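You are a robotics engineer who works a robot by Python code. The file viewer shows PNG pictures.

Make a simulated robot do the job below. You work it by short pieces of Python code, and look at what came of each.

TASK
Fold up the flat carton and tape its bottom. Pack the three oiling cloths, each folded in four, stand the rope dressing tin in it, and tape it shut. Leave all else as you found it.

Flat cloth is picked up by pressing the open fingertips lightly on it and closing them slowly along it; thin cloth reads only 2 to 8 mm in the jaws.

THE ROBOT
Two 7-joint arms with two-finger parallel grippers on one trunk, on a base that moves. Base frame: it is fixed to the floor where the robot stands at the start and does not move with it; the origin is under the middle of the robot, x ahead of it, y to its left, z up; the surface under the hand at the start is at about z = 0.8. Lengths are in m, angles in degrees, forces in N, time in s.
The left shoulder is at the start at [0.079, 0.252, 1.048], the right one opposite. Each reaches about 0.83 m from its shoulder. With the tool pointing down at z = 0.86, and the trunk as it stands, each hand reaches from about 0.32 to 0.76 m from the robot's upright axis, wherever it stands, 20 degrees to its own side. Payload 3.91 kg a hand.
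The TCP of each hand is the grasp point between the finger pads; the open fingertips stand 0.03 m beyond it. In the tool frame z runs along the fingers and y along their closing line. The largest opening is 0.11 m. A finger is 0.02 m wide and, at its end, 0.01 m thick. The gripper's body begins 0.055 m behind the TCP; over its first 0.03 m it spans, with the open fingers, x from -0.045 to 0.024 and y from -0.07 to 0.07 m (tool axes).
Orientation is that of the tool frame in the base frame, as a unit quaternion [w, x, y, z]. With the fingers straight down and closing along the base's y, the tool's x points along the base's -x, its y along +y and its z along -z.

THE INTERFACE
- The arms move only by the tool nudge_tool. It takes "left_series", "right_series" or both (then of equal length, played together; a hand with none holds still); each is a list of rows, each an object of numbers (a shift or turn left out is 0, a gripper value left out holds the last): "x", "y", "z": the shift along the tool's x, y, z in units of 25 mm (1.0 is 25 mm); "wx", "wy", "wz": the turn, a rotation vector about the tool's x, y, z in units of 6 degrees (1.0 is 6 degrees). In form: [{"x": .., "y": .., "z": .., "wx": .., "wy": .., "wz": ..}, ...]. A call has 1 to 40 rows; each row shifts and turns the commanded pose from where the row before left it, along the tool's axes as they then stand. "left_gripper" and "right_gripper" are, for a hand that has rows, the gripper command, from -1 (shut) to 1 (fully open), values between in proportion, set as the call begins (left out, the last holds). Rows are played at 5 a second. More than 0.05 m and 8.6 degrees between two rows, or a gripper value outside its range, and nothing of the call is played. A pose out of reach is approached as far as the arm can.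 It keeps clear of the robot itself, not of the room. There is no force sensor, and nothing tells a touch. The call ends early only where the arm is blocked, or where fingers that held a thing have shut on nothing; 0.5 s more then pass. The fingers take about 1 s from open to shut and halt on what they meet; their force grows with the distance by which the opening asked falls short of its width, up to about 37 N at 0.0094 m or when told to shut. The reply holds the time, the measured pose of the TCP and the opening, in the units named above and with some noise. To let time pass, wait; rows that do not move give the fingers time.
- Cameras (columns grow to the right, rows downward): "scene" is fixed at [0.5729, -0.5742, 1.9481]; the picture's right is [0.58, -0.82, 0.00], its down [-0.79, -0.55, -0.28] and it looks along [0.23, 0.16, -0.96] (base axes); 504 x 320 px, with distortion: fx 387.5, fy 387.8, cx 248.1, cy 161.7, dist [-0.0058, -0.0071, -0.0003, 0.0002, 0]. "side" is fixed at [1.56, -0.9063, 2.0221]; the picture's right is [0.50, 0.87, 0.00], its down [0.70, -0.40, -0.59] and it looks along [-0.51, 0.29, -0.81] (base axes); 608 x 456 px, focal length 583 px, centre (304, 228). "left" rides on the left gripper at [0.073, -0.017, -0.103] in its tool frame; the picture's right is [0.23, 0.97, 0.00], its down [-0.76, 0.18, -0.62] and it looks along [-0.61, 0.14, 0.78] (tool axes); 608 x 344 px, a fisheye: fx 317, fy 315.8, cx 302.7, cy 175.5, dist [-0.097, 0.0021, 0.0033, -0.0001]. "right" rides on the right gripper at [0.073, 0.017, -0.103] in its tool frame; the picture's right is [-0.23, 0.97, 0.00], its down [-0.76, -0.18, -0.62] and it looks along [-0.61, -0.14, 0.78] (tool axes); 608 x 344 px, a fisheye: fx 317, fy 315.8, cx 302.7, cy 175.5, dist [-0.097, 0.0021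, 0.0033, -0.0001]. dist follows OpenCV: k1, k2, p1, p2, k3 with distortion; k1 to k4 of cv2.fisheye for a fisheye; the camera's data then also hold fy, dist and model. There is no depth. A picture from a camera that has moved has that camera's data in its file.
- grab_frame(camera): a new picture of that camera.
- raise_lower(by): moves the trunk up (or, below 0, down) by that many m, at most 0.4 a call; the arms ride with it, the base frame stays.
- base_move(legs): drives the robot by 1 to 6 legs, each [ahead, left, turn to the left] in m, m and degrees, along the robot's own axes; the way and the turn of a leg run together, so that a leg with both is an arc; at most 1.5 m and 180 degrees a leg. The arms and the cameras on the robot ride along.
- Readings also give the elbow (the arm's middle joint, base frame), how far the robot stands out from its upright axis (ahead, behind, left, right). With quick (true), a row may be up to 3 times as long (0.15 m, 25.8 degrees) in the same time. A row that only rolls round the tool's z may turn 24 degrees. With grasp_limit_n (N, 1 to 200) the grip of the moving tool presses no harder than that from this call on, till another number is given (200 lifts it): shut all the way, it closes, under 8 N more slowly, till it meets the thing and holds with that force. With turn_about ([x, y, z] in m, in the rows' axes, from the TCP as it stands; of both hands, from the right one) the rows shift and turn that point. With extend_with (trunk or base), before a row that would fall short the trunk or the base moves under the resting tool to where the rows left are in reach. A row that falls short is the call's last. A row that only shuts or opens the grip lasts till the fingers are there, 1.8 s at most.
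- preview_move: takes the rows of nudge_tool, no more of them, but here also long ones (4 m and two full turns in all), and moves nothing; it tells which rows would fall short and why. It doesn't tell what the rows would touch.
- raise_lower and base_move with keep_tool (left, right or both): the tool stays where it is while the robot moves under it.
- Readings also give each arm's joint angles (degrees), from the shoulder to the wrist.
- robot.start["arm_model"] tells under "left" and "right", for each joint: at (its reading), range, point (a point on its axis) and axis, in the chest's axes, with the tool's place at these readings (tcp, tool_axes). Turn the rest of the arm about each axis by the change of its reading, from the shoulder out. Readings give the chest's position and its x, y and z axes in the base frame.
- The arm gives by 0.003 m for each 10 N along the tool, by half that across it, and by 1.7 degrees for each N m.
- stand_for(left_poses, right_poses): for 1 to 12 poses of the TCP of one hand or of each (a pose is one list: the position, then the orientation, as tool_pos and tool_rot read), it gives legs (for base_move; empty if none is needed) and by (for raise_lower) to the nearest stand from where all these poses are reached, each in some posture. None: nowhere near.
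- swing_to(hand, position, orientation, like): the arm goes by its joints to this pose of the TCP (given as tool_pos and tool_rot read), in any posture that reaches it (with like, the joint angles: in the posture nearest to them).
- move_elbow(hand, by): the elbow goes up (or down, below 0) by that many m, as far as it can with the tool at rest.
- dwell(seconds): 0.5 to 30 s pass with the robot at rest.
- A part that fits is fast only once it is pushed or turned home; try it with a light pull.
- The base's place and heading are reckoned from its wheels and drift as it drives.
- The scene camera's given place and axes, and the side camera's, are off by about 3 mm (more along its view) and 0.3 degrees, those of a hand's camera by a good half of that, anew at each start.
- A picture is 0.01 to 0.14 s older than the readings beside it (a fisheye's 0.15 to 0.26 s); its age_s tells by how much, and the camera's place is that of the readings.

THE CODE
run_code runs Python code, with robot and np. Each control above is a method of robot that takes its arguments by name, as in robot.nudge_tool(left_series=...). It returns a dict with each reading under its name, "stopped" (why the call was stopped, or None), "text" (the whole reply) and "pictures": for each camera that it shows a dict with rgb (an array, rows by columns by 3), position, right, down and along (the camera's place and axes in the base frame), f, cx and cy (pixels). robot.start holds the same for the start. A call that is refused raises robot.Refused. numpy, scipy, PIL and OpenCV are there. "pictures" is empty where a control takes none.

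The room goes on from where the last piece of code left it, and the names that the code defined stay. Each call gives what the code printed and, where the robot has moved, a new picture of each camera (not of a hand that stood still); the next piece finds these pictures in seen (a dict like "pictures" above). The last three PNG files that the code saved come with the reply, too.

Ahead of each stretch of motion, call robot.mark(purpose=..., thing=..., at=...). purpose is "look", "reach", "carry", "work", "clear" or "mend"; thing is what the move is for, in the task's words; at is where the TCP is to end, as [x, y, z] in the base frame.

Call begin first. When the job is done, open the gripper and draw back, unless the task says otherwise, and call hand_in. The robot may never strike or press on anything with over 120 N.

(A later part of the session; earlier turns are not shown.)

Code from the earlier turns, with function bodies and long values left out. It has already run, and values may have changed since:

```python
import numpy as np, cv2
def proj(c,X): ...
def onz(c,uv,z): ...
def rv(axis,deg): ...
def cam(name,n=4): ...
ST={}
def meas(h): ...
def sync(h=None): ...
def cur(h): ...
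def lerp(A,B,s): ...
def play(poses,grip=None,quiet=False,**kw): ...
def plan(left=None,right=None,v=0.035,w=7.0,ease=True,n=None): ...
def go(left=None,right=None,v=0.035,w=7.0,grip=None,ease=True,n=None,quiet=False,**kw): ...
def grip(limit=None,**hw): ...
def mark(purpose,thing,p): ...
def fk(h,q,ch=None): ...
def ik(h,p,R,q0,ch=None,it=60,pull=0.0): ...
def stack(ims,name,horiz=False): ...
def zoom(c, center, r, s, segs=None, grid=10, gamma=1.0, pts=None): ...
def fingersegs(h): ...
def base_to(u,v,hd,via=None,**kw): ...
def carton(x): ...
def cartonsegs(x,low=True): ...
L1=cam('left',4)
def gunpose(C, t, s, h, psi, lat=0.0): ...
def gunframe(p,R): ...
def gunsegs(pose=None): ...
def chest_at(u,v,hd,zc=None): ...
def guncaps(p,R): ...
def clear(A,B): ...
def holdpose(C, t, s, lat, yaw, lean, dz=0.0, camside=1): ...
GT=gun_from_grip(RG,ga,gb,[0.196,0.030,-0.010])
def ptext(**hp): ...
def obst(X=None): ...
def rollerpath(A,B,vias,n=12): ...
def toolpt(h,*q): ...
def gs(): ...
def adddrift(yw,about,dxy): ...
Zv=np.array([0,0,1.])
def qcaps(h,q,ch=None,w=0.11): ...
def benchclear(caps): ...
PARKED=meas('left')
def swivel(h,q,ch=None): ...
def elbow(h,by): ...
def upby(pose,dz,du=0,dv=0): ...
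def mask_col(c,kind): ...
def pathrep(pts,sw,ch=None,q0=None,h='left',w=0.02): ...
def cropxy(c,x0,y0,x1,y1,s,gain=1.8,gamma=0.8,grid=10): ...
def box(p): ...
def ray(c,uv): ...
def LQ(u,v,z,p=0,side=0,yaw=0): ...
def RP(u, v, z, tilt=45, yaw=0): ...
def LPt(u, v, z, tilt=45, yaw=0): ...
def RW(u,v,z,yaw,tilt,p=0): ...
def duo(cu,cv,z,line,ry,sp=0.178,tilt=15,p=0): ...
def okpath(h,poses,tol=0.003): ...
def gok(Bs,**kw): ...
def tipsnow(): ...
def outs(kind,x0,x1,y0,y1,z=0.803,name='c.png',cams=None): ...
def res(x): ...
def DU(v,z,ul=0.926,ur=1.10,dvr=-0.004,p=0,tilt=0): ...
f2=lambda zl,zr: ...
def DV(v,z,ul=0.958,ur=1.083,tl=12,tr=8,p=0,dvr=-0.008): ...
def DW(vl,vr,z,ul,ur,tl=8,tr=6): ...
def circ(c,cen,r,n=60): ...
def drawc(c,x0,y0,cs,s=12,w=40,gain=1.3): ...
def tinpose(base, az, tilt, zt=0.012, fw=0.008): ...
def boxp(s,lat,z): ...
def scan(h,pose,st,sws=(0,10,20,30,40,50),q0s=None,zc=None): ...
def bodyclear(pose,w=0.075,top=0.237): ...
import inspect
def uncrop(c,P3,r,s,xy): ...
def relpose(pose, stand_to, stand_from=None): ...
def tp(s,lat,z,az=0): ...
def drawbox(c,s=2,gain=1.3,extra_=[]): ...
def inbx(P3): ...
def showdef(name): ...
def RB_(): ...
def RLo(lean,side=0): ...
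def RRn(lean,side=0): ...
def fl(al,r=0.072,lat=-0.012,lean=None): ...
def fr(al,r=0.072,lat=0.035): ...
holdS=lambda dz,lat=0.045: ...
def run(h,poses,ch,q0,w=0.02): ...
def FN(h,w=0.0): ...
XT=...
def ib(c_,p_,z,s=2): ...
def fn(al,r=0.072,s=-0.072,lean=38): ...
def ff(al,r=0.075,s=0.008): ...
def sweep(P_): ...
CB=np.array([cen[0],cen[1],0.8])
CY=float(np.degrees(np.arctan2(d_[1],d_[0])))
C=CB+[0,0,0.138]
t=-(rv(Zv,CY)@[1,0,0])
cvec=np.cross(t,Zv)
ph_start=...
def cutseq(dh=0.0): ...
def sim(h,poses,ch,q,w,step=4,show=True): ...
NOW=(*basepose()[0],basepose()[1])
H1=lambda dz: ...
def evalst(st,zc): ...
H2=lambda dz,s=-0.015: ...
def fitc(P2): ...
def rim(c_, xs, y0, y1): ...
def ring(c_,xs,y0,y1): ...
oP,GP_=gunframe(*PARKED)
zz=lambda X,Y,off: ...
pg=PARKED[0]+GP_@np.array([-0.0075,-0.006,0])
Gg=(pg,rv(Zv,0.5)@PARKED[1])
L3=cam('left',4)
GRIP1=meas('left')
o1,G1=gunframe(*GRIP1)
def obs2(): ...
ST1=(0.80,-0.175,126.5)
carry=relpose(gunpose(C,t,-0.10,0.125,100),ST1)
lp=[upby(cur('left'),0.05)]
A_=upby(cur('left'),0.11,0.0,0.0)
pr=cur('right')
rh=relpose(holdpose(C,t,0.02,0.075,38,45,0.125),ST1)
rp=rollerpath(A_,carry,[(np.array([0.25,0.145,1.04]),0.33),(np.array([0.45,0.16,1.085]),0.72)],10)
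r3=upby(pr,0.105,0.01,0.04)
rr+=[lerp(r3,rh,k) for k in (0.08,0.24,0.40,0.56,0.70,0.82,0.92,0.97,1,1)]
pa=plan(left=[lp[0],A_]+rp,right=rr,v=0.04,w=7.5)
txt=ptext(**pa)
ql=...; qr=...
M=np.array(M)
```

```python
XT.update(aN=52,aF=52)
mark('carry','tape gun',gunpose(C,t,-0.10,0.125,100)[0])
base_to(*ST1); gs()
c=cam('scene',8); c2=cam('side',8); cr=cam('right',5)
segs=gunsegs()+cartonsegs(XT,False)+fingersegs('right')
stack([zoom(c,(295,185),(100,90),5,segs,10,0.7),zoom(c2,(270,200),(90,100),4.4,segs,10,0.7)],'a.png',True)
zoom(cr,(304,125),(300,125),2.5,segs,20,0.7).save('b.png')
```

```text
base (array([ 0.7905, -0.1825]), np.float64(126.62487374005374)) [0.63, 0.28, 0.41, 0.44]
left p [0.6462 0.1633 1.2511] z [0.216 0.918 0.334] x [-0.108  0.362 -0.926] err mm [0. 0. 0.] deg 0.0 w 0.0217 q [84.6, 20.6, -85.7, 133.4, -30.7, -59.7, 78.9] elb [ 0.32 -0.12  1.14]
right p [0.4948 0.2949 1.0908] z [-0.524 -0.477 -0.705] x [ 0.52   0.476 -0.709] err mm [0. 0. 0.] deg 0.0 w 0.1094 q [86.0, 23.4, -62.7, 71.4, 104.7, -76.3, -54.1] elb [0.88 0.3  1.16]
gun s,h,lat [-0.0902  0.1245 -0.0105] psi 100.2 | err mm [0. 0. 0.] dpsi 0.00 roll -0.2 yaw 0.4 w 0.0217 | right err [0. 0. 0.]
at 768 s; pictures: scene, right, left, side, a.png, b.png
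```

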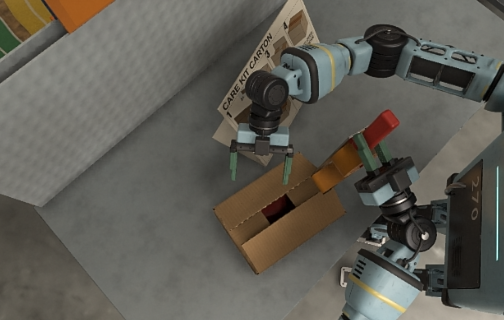

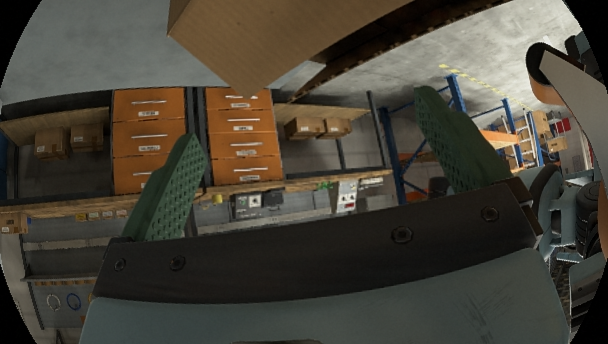

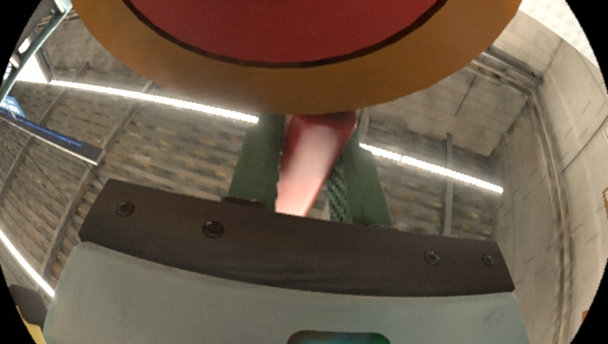

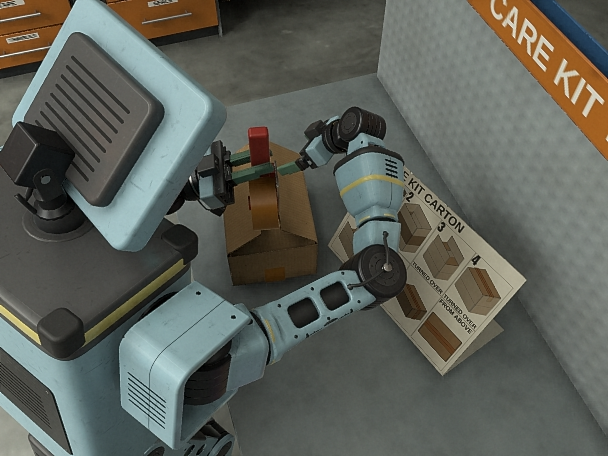

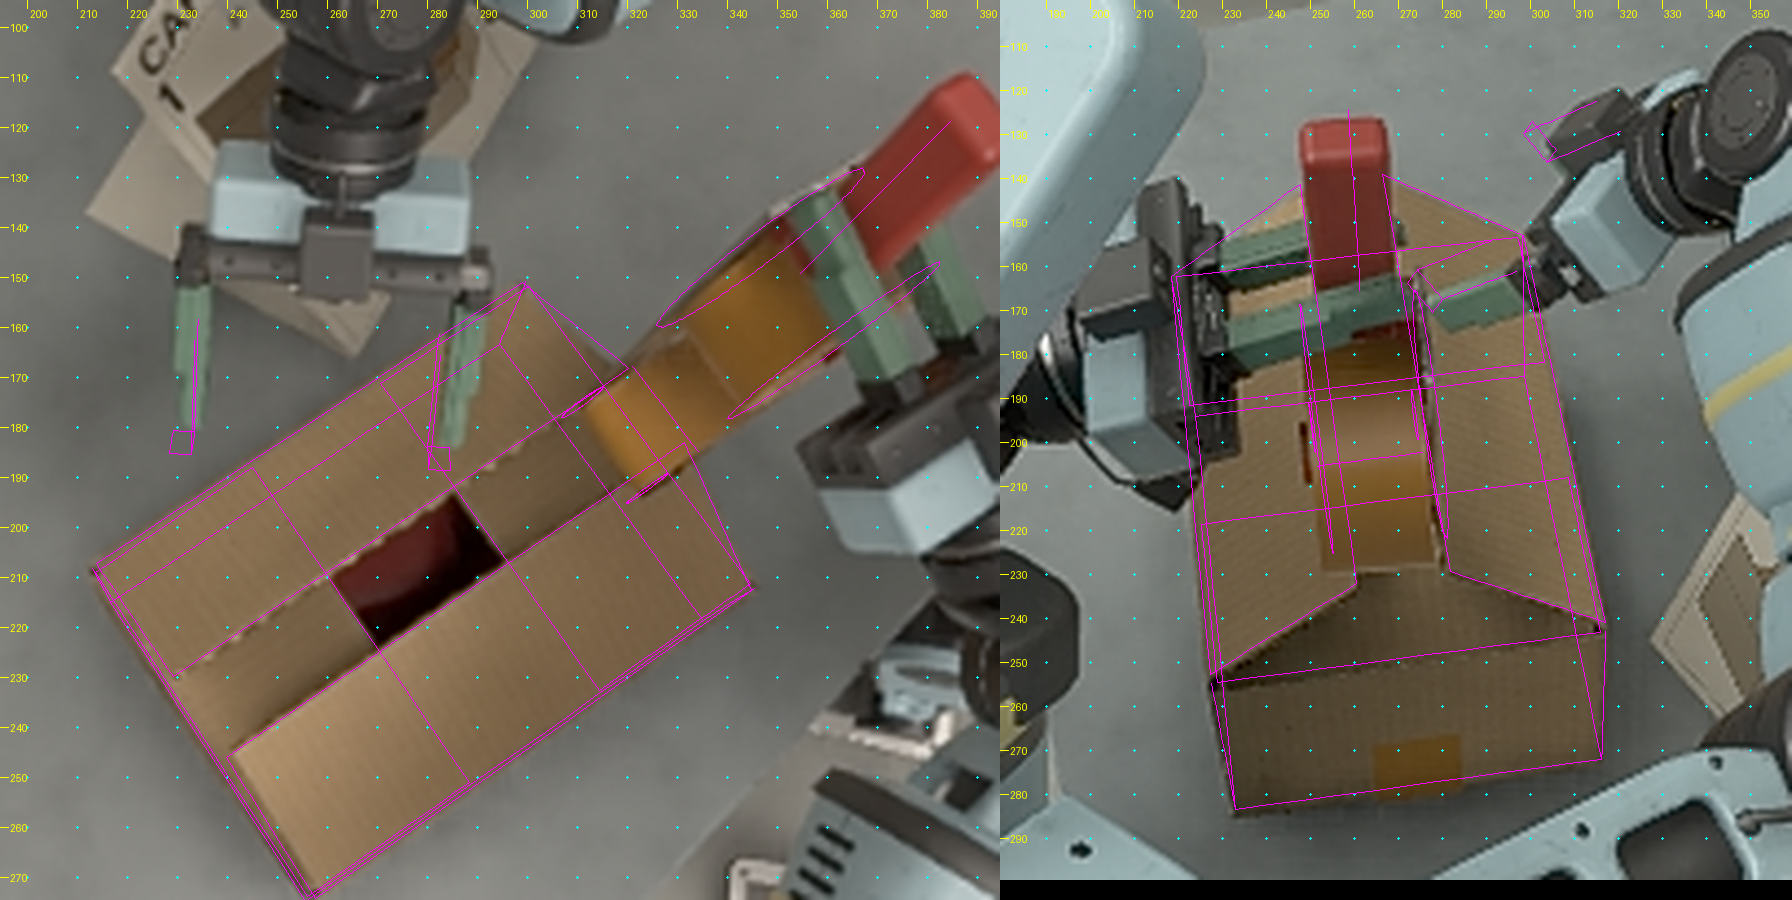

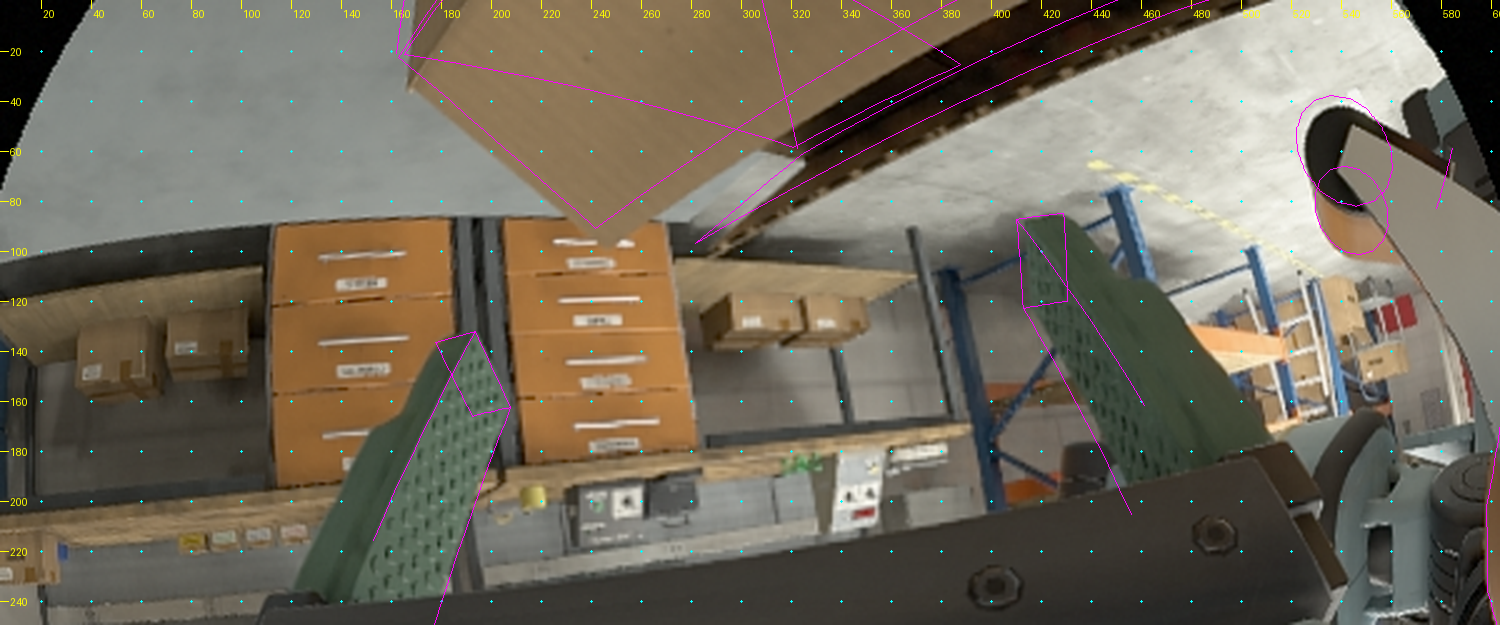

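```python
def sl(P3): d=np.asarray(P3)-C; return np.array([d@t,d@cvec,d[2]]).round(4)
for k,uv in ((-1,(232.9,180.1)),(1,(284.9,183.5))):
    for sg in (-1,1):
        P3=toolpt('right',0.0,sg*0.059,0.03)
        if np.linalg.norm(proj(c,P3)[0]-uv)<12: print('finger told',sl(P3),'seen',sl(onz(c,uv,P3[2])),proj(c,P3)[0])
Pn=carton(XT)
for nm,uv in (('hFL',(408,92)),('tFL',(612,246)),('tNL',(712,257)),('cLN',(804,162))):
    uv=np.array([3.5+uv[0]/2.5,-0.5+uv[1]/2.5]); print(nm,sl(Pn[nm]),sl(onz(cr,uv,Pn[nm][2])))
o,G=gunframe(*meas('left')); print('roller',sl(o))
stack([zoom(c,o,(28,28),14,gunsegs(),5,0.7),zoom(c2,o+[0,0,0.05],(40,40),9.8,gunsegs(),5,0.7)],'a.png',True)
zoom(cr,(550,75),(58,58),7,gunsegs(),10,0.7).save('b.png')
```

```text
finger told [0.0769 0.1019 0.1317] seen [0.0699 0.1056 0.1317] [231.2435 183.0369]
finger told [-0.0165  0.0298  0.1315] seen [-0.0258  0.0313  0.1315] [282.0192 186.1971]
hFL [ 0.1385  0.102  -0.002 ] [ 0.1588  0.0901 -0.002 ]
tFL [0.1385 0.0232 0.0596] [0.1508 0.0079 0.0596]
tNL [ 0.1385 -0.0232  0.0596] [ 0.1479 -0.0396  0.0596]
cLN [ 0.1415 -0.102  -0.006 ] [ 0.1502 -0.1159 -0.006 ]
roller [-0.0902 -0.0105  0.1245]
at 768 s; pictures: a.png, b.png
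```

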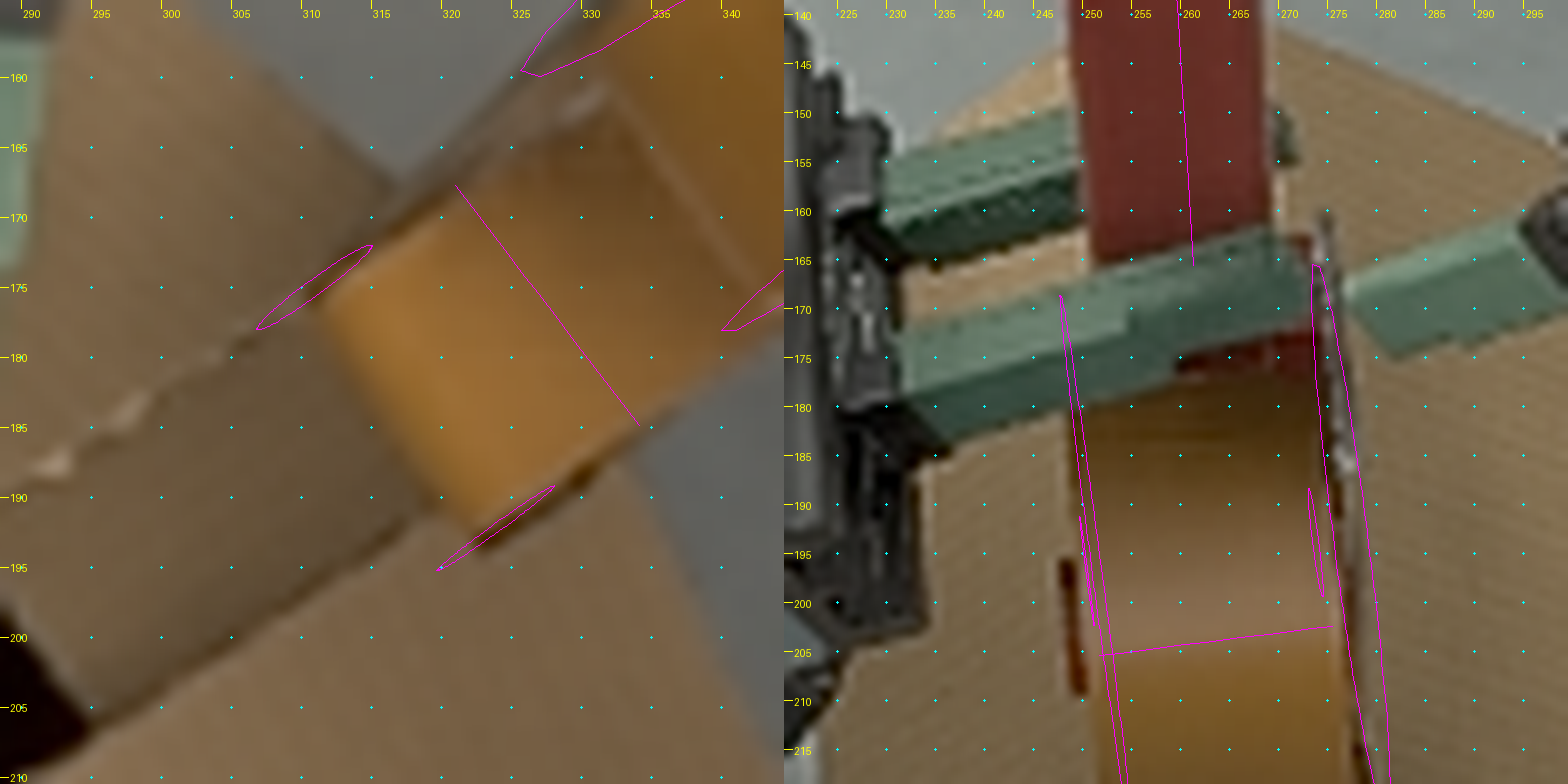

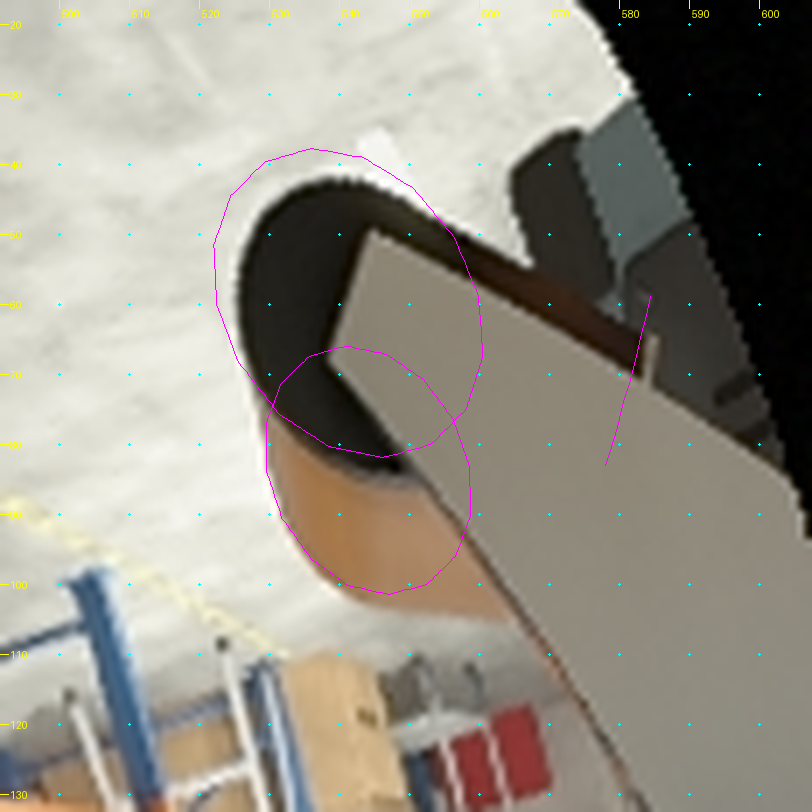

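```python
adddrift(-0.4,o[:2],(-0.0075*t+0.001*cvec)[:2]); sync(); gs()
pa=plan(left=[gunpose(C,t,-0.18,0.085,108),gunpose(C,t,-0.187,0.02,118),gunpose(C,t,-0.175,-0.055,125)],right=[holdpose(C,t,0.03,0.03,38,45,0.11),H1(0.092),H1(0.075)],v=0.025)
txt=ptext(**pa); print(len(pa['left']),txt)
def simboth(pa,obs=obs2,nl=slice(None)):
    ql=np.array(ST['left_joint angles']); qr=np.array(ST['right_joint angles']); M=[]
    n=len(next(iter(pa.values())))
    for i in range(n):
        Pl=pa['left'][i] if 'left' in pa else cur('left'); Pr=pa['right'][i] if 'right' in pa else cur('right')
        ql,e=ik('left',*Pl,ql,pull=0.1); qr,e2=ik('right',*Pr,qr,pull=0.1)
        a=qcaps('left',ql,None,0.022); b=qcaps('right',qr,None,0.11)
        M.append((clear(a+guncaps(*Pl),b),clear(a[:6],obs()),clear(b,obst()),benchclear(a+guncaps(*Pl)).min(),-max(e,e2)))
    M=np.array(M); print('mutual, L-obs, R-card, bench, -e',M.min(0).round(3),ql.round(),qr.round()); return M
M=simboth(pa)
if 'every row' in txt and M[:,0].min()>0.012:
    mark('reach','carton top seam',pa['left'][-1][0]); play(pa); gs()
    c=cam('scene',6); c2=cam('side',6); cr=cam('right',4)
    segs=gunsegs()+cartonsegs(XT,False)+fingersegs('right')
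    stack([zoom(c,(295,185),(100,90),5,segs,10,0.7),zoom(c2,(270,220),(90,100),4.4,segs,10,0.7)],'a.png',True)
    zoom(cr,(304,125),(300,125),2.5,segs,20,0.7).save('b.png')
```

```text
gun s,h,lat [-0.0977  0.1245 -0.0095] psi 100.2 | err mm [0. 0. 0.] dpsi 0.00 roll -0.2 yaw -0.0 w 0.0217 | right err [0. 0. 0.]
14 every row is in reach
mutual, L-obs, R-card, bench, -e [-0.003  0.088  0.112  0.068 -0.   ] [ 51.   6. -99. 109. -71. -48.  62.] [ 80.  20. -65.  80.  97. -69. -46.]
at 768 s; pictures: scene, side
```

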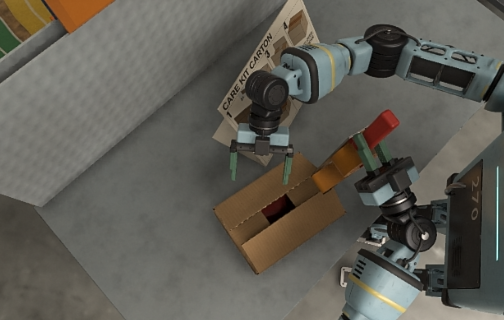

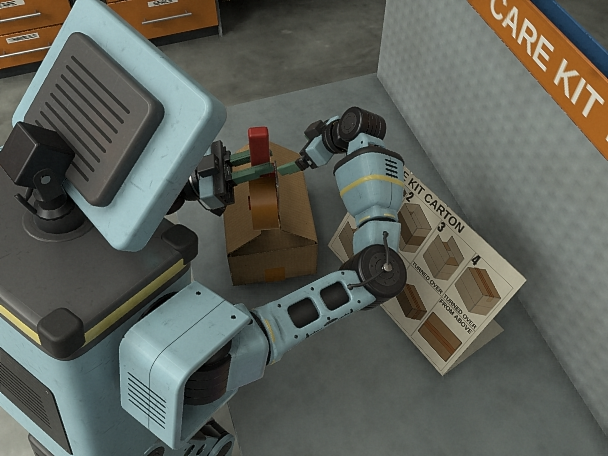

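```python
print(M[:,0].round(3))
def closest(Pl,Pr,ql=None,qr=None):
    ql,e=ik('left',*Pl,np.array(ST['left_joint angles']),it=150,pull=0.1); qr,e2=ik('right',*Pr,np.array(ST['right_joint angles']),it=150,pull=0.1)
    a=qcaps('left',ql,None,0.022)+guncaps(*Pl); b=qcaps('right',qr,None,0.11)
    D_=np.array([[clear([x],[y]) for y in b] for x in a]); i,j=np.unravel_index(D_.argmin(),D_.shape)
    return round(D_.min(),3),int(i),int(j),round(swivel('right',qr)),fk('right',qr)[2][3].round(2)
for g,Pr in (((-0.175,-0.055,125),H1(0.075)),((-0.187,0.02,118),H1(0.092)),((-0.175,-0.055,125),H1(-0.003)),((-0.151,-0.055,125),H1(-0.003)),((-0.151,-0.008,120),H1(-0.003)),((-0.175,-0.055,120),H1(0.075))):
    print(g,closest(gunpose(C,t,*g),Pr))
print(swivel('right',ST['right_joint angles']),swivel('left',ST['left_joint angles']))
```

```text
[ 0.053  0.046  0.041  0.039  0.039  0.042  0.048  0.035  0.015  0.001 -0.003 -0.001  0.008  0.013]
(-0.175, -0.055, 125) (np.float64(0.017), 8, 0, -24, array([0.88, 0.28, 1.13]))
(-0.187, 0.02, 118) (np.float64(0.005), 8, 0, -24, array([0.88, 0.28, 1.14]))
(-0.175, -0.055, 125) (np.float64(-0.003), 8, 0, -25, array([0.88, 0.27, 1.09]))
(-0.151, -0.055, 125) (np.float64(0.013), 8, 0, -25, array([0.88, 0.27, 1.09]))
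(-0.151, -0.008, 120) (np.float64(0.027), 8, 0, -25, array([0.88, 0.27, 1.09]))
(-0.175, -0.055, 120) (np.float64(0.019), 8, 0, -24, array([0.88, 0.28, 1.13]))
-25.30708764320025 -14.051062191975618
at 768 s; pictures: none, as the robot has not moved
```

```python
mark('reach','carton top seam',gunpose(C,t,-0.172,-0.055,119)[0])
elbow('right',0.07); sync('right')
pa=plan(left=[gunpose(C,t,-0.172,0.09,104),gunpose(C,t,-0.18,0.02,111),gunpose(C,t,-0.172,-0.055,119)],right=[holdpose(C,t,0.03,0.03,38,45,0.11),H1(0.092),H1(0.075)],v=0.025)
txt=ptext(**pa); print(len(pa['left']),txt)
M=simboth(pa); print(M[:,0].round(3))
if 'every row' in txt and M[:,0].min()>0.02:
    play(pa); gs()
    print(closest(cur('left'),cur('right')),closest(cur('left'),H1(-0.003)))
    c=cam('scene',6); c2=cam('side',6); cr=cam('right',4)
    segs=gunsegs()+cartonsegs(XT,False)+fingersegs('right')
    stack([zoom(c,(295,185),(100,90),5,segs,10,0.7),zoom(c2,(270,220),(90,100),4.4,segs,10,0.7)],'a.png',True)
    zoom(cr,(304,125),(300,125),2.5,segs,20,0.7).save('b.png')
```

```text
elbow [0.902 0.307 1.229] sw -1 [100.8, 26.8, -89.2, 71.4, 126.8, -63.3, -61.0]
12 every row is in reach
mutual, L-obs, R-card, bench, -e [ 0.029  0.087  0.112  0.068 -0.   ] [ 53.   7. -99. 111. -70. -50.  68.] [ 85.  22. -73.  80. 103. -64. -47.]
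[0.056 0.058 0.052 0.048 0.05  0.057 0.056 0.04  0.032 0.029 0.031 0.033]
left p [0.7855 0.149  1.0412] z [0.326 0.897 0.297] x [-0.391  0.414 -0.822] err mm [0.8 0.4 0.4] deg 0.1 w 0.0217 q [69.2, 2.6, -113.3, 110.7, -63.1, -66.2, 76.5] elb [ 0.43 -0.09  1.05]
right p [0.4765 0.2239 1.0409] z [-0.524 -0.477 -0.706] x [ 0.524  0.473 -0.708] err mm [-1.   0.  -0.4] deg 0.2 w 0.1094 q [97.4, 23.1, -93.0, 79.5, 120.9, -51.9, -53.1] elb [0.88 0.3  1.21]
gun s,h,lat [-0.1725 -0.0544  0.0002] psi 119.1 | err mm [-0.5  0.6  0.2] dpsi 0.08 roll -0.1 yaw 0.0 w 0.0217 | right err [-1.   0.  -0.4]
(np.float64(0.057), 8, 0, -2, array([0.88, 0.3 , 1.2 ])) (np.float64(0.034), 8, 0, -2, array([0.88, 0.29, 1.16]))
at 772 s; pictures: scene, right, left, side, a.png, b.png
```

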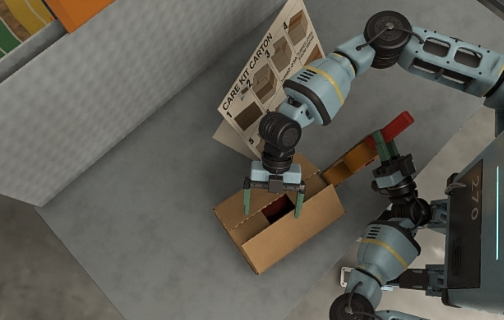

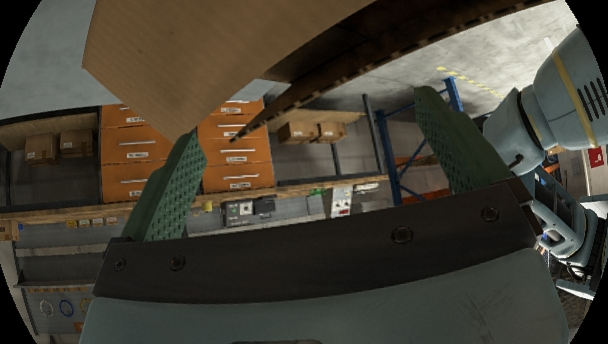

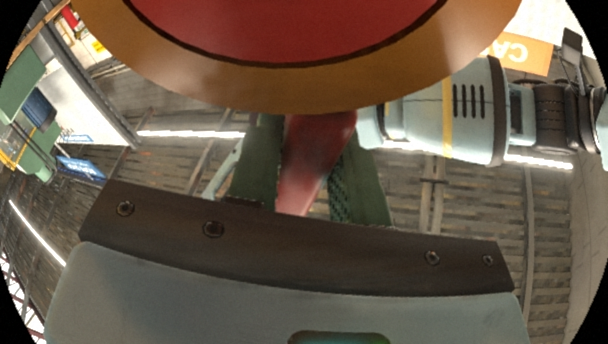

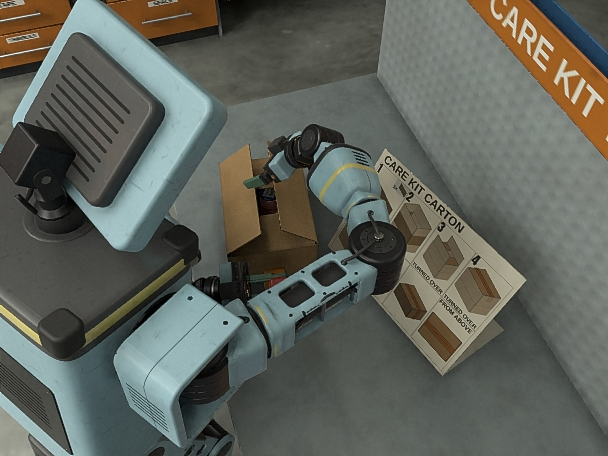

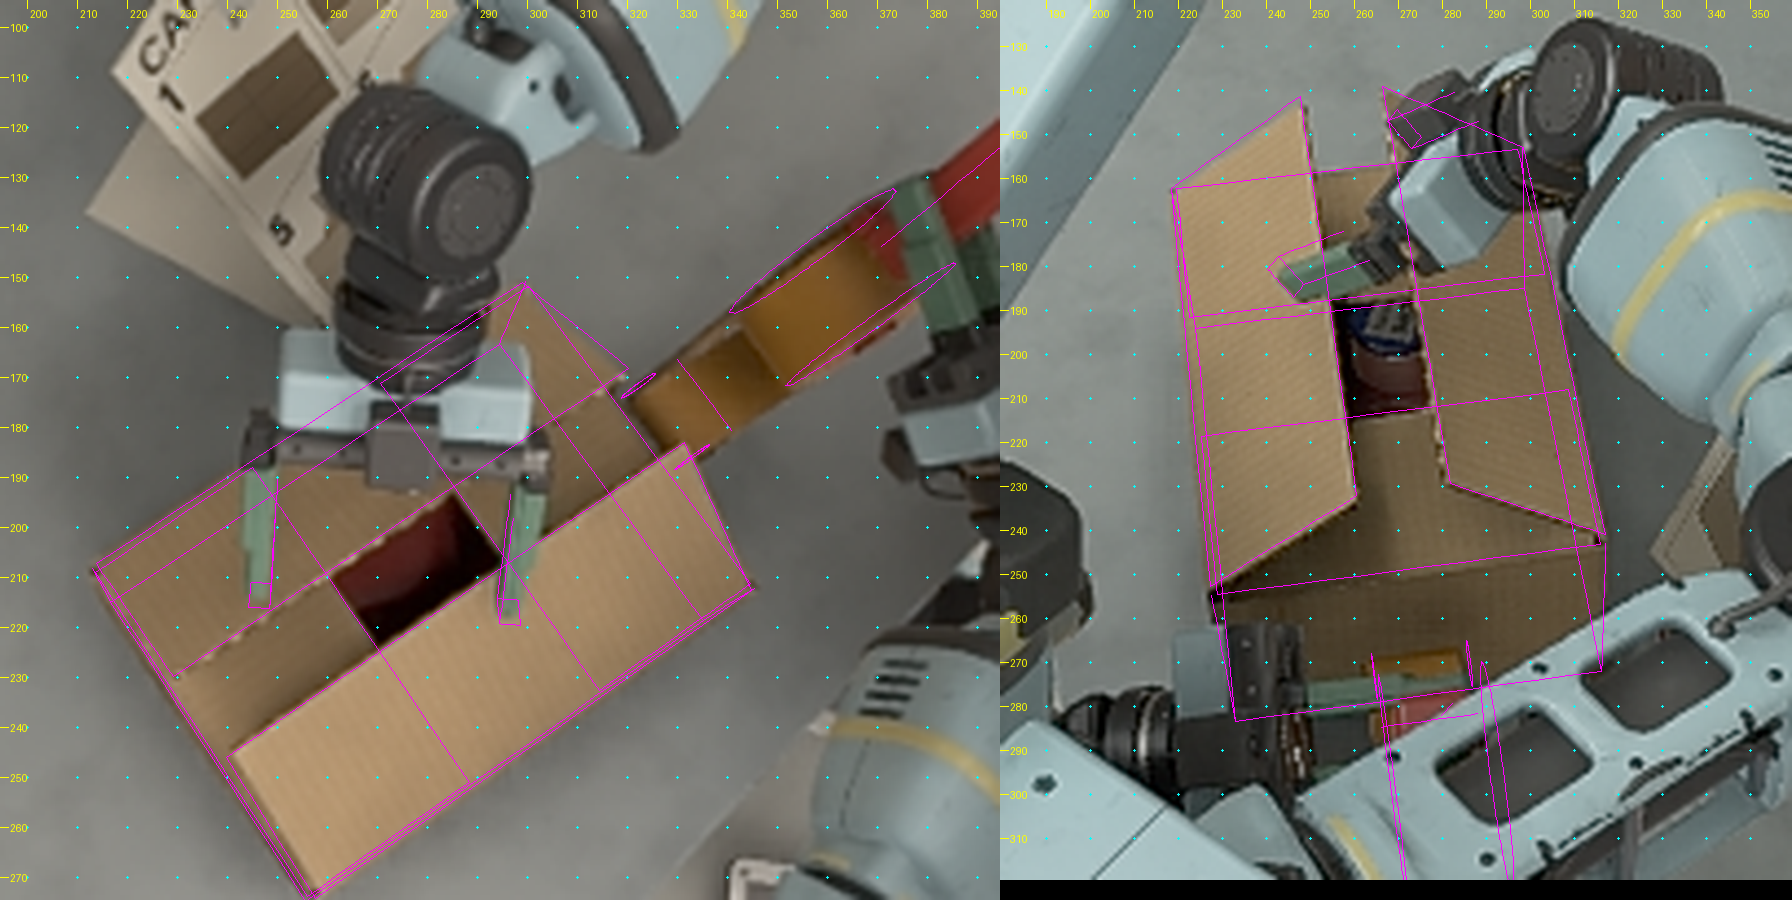

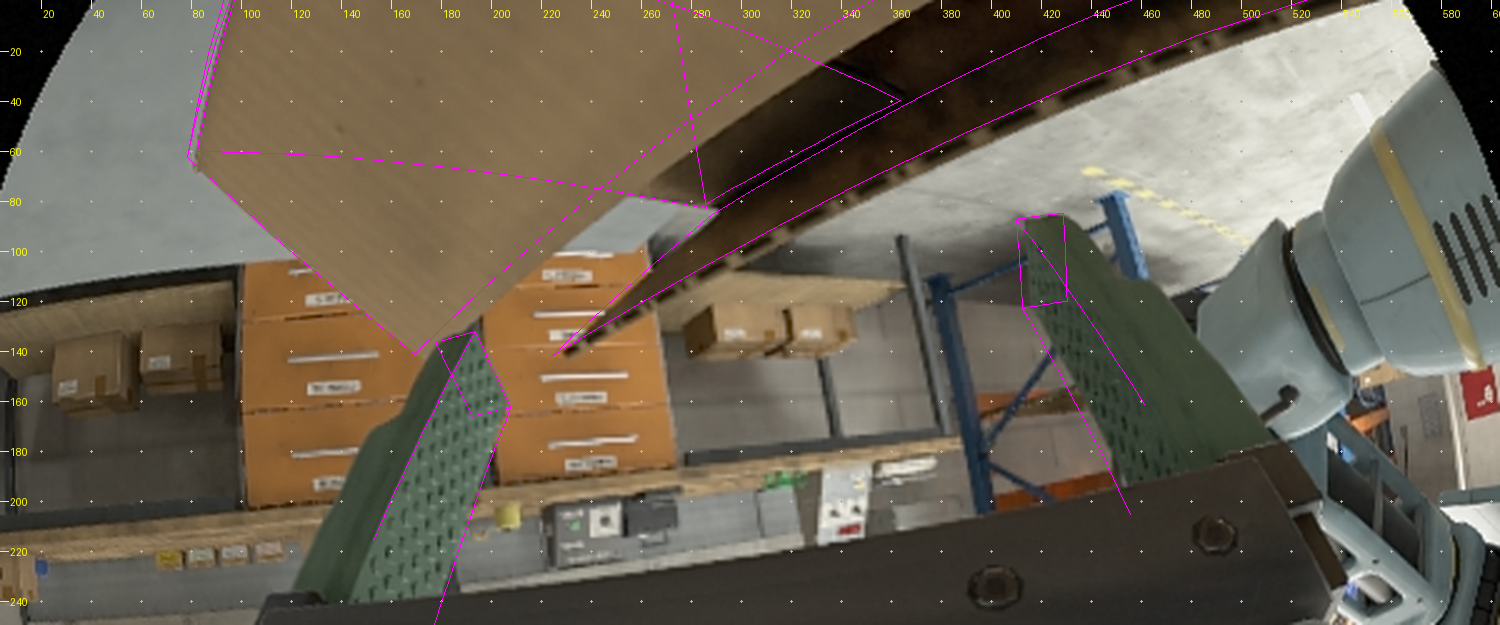

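```python
mark('work','long top flaps',H1(-0.004)[0])
go(right=[H1(-0.004)],left=[gunpose(C,t,-0.165,-0.055,119)],v=0.012); gs()
XT.update(aN=90,aF=90)
print(closest(cur('left'),cur('right')))
c=cam('scene',8); c2=cam('side',8); cr=cam('right',4)
segs=gunsegs()+cartonsegs(XT,False)+fingersegs('right')
stack([zoom(c,(295,195),(90,85),5.4,segs,10,0.7),zoom(c2,(270,220),(80,90),5.1,segs,10,0.7)],'a.png',True)
zoom(cr,(304,125),(300,125),2.5,segs,20,0.7).save('b.png')
```

```text
left p [0.7791 0.15   1.0408] z [0.326 0.897 0.297] x [-0.391  0.414 -0.822] err mm [1.2 0.2 0. ] deg 0.1 w 0.0217 q [69.6, 3.7, -113.2, 111.0, -63.4, -65.7, 77.2] elb [ 0.42 -0.09  1.05]
right p [0.4768 0.2242 0.9673] z [-0.536 -0.475 -0.698] x [ 0.517  0.469 -0.716] err mm [-0.7  0.3  5. ] deg 0.8 w 0.1094 q [89.7, 21.6, -94.0, 75.3, 119.2, -47.7, -59.6] elb [0.88 0.29 1.17]
gun s,h,lat [-0.1659 -0.0548  0.0001] psi 119.1 | err mm [-0.9  0.2  0.1] dpsi 0.08 roll -0.1 yaw 0.0 w 0.0217 | right err [-0.7  0.3  5. ]
(np.float64(0.038), 8, 0, -3, array([0.88, 0.29, 1.16]))
at 774 s; pictures: scene, right, left, side, a.png, b.png
```

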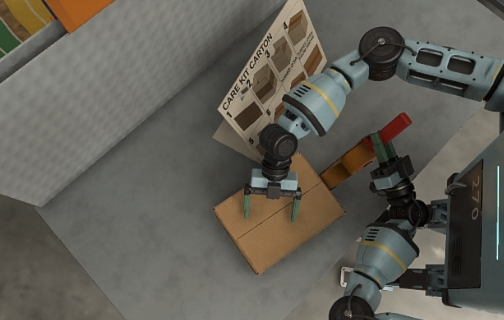

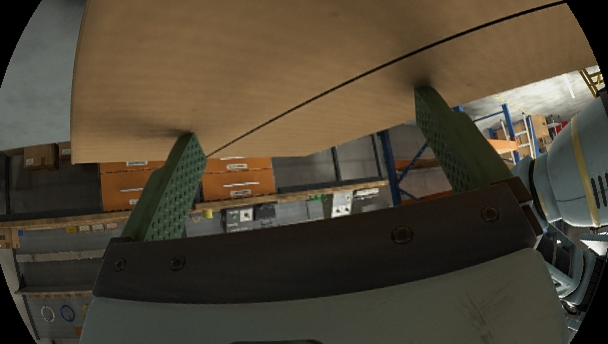

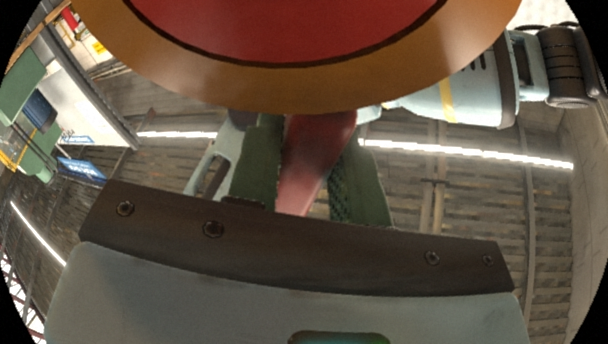

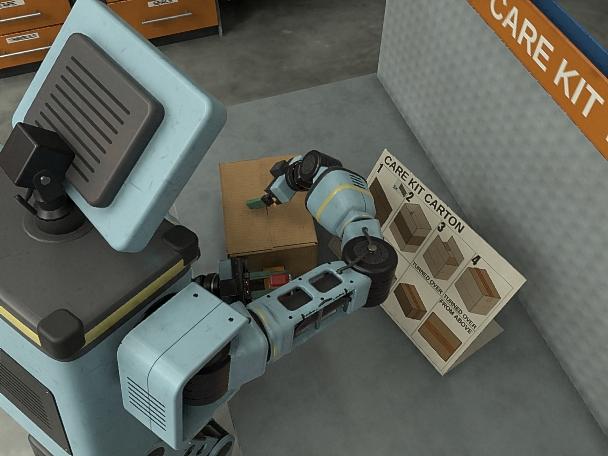

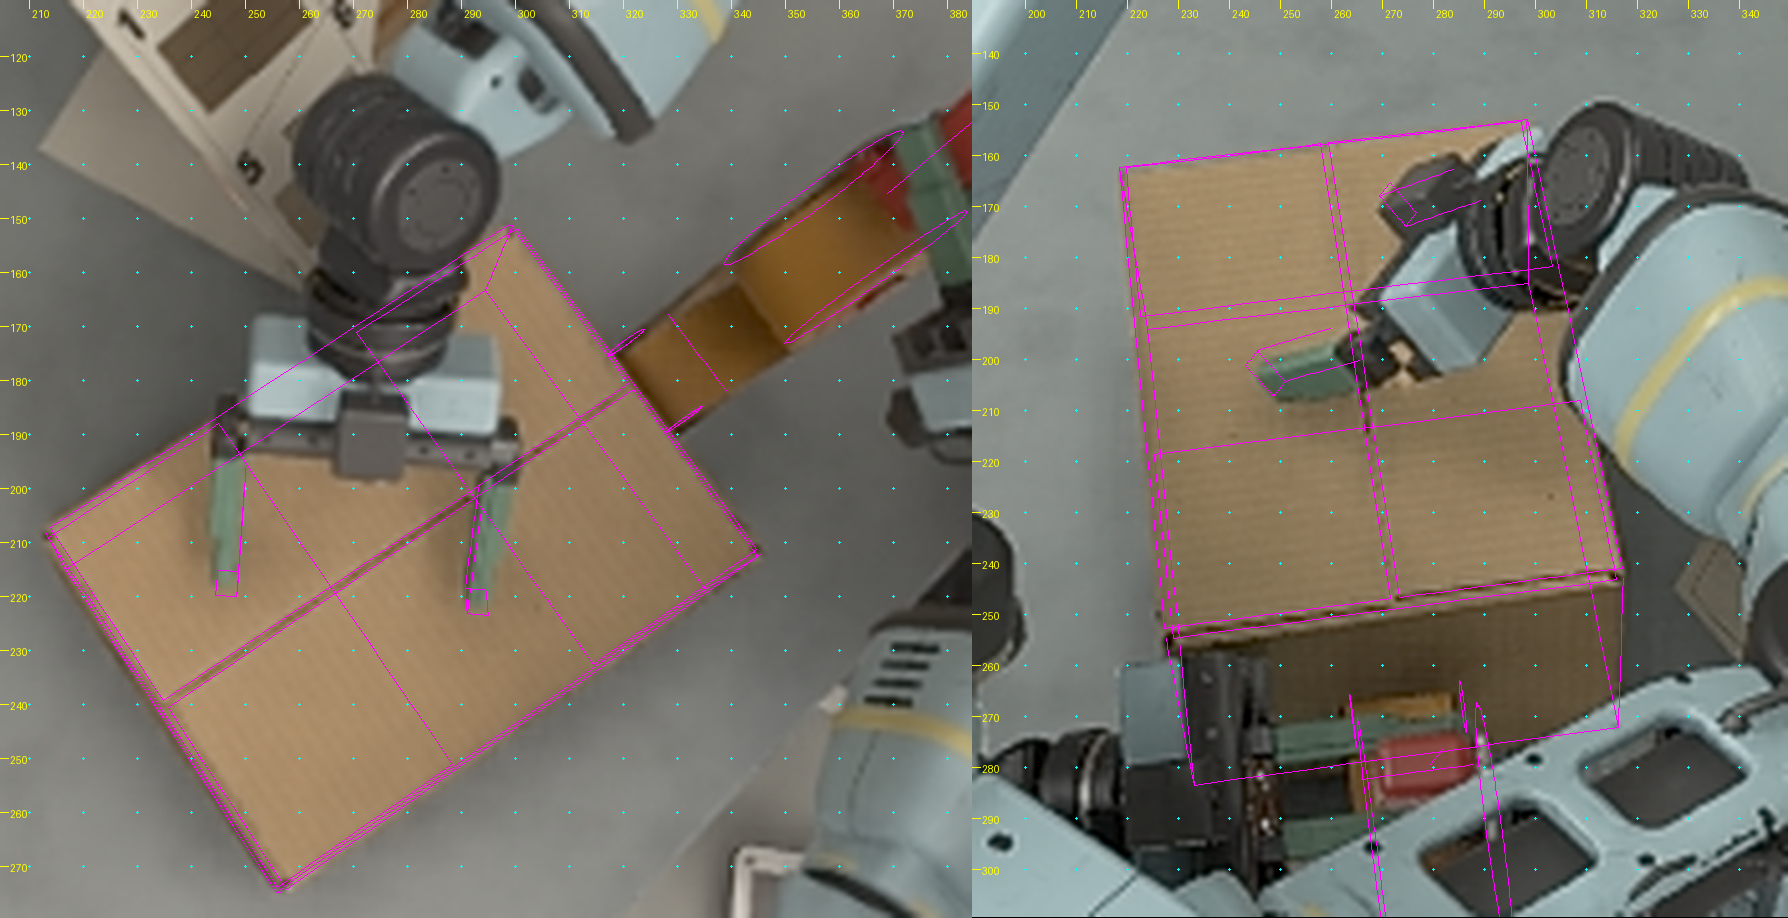

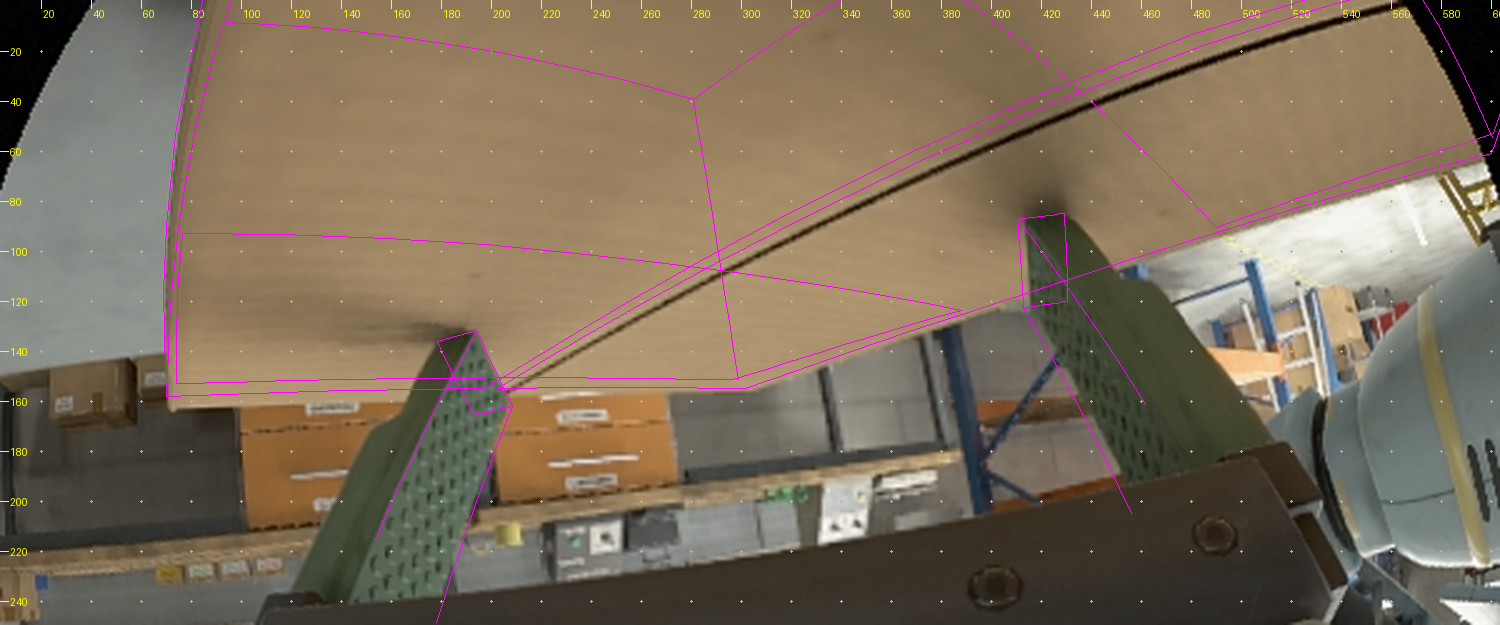

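```python
mark('work','tape on carton top',gunpose(C,t,-0.151,-0.055,119)[0])
go(left=[gunpose(C,t,-0.151,-0.055,119)],right=[H1(-0.0055)],v=0.005,quiet=True); gs()
c=cam('scene',8)
zoom(c,gunframe(*meas('left'))[0],(40,32),12,gunsegs()+cartonsegs(XT,False),5,0.7).save('a.png')
```

```text
gun s,h,lat [-0.1541 -0.0561  0.0005] psi 118.6 | err mm [-3.1 -1.1  0.5] dpsi -0.36 roll -0.0 yaw -0.1 w 0.0217 | right err [-1.2 -0.   6.3]
at 775 s; pictures: scene, left, side, a.png
```

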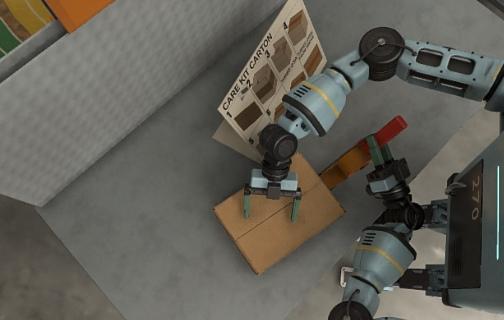

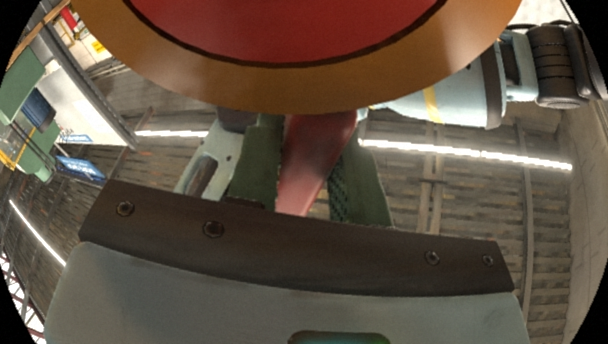

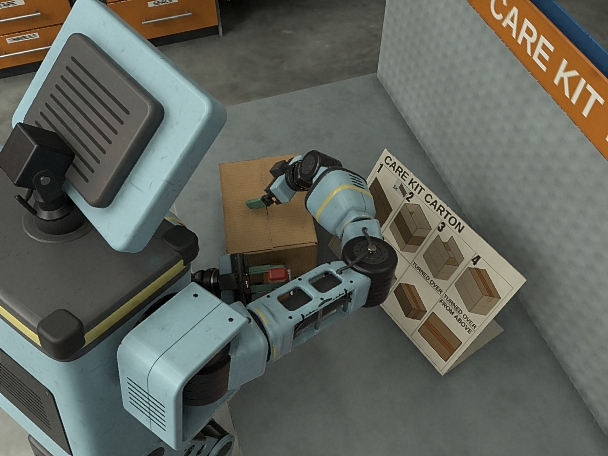

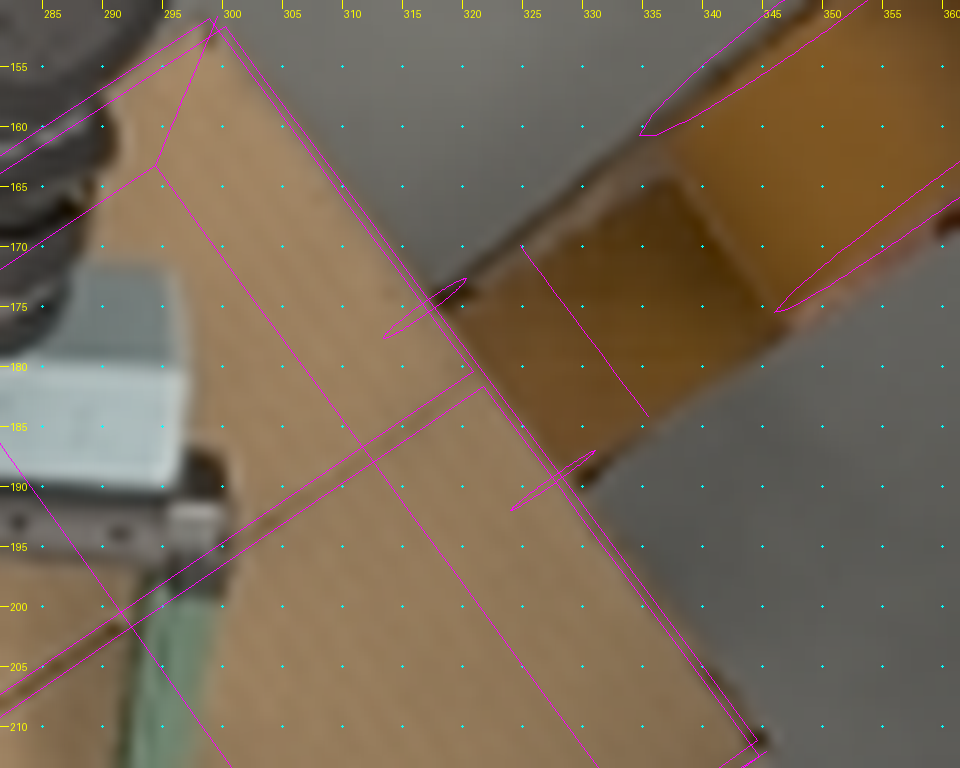

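```python
go(left=[gunpose(C,t,-0.148,-0.055,119)],v=0.003,quiet=True); gs()
go(left=[gunpose(C,t,-0.148,-0.008,117)],v=0.007,quiet=True); gs()
c=cam('scene',8); c2=cam('side',8)
stack([zoom(c,gunframe(*meas('left'))[0],(40,32),11,None,5,0.7),zoom(c2,C-0.14*t-[0,0,0.05],(40,32),11,None,5,0.6)],'a.png',True)
```

```text
gun s,h,lat [-0.1538 -0.0573 -0.    ] psi 118.0 | err mm [-5.8 -2.3 -0. ] dpsi -0.98 roll 0.0 yaw -0.1 w 0.0217 | right err [-1.1 -0.1  6.3]
gun s,h,lat [-0.1535 -0.01    0.0004] psi 115.8 | err mm [-5.5 -2.   0.4] dpsi -1.17 roll 0.1 yaw -0.2 w 0.0217 | right err [-1.   0.   6.3]
at 778 s; pictures: scene, left, side, a.png
```

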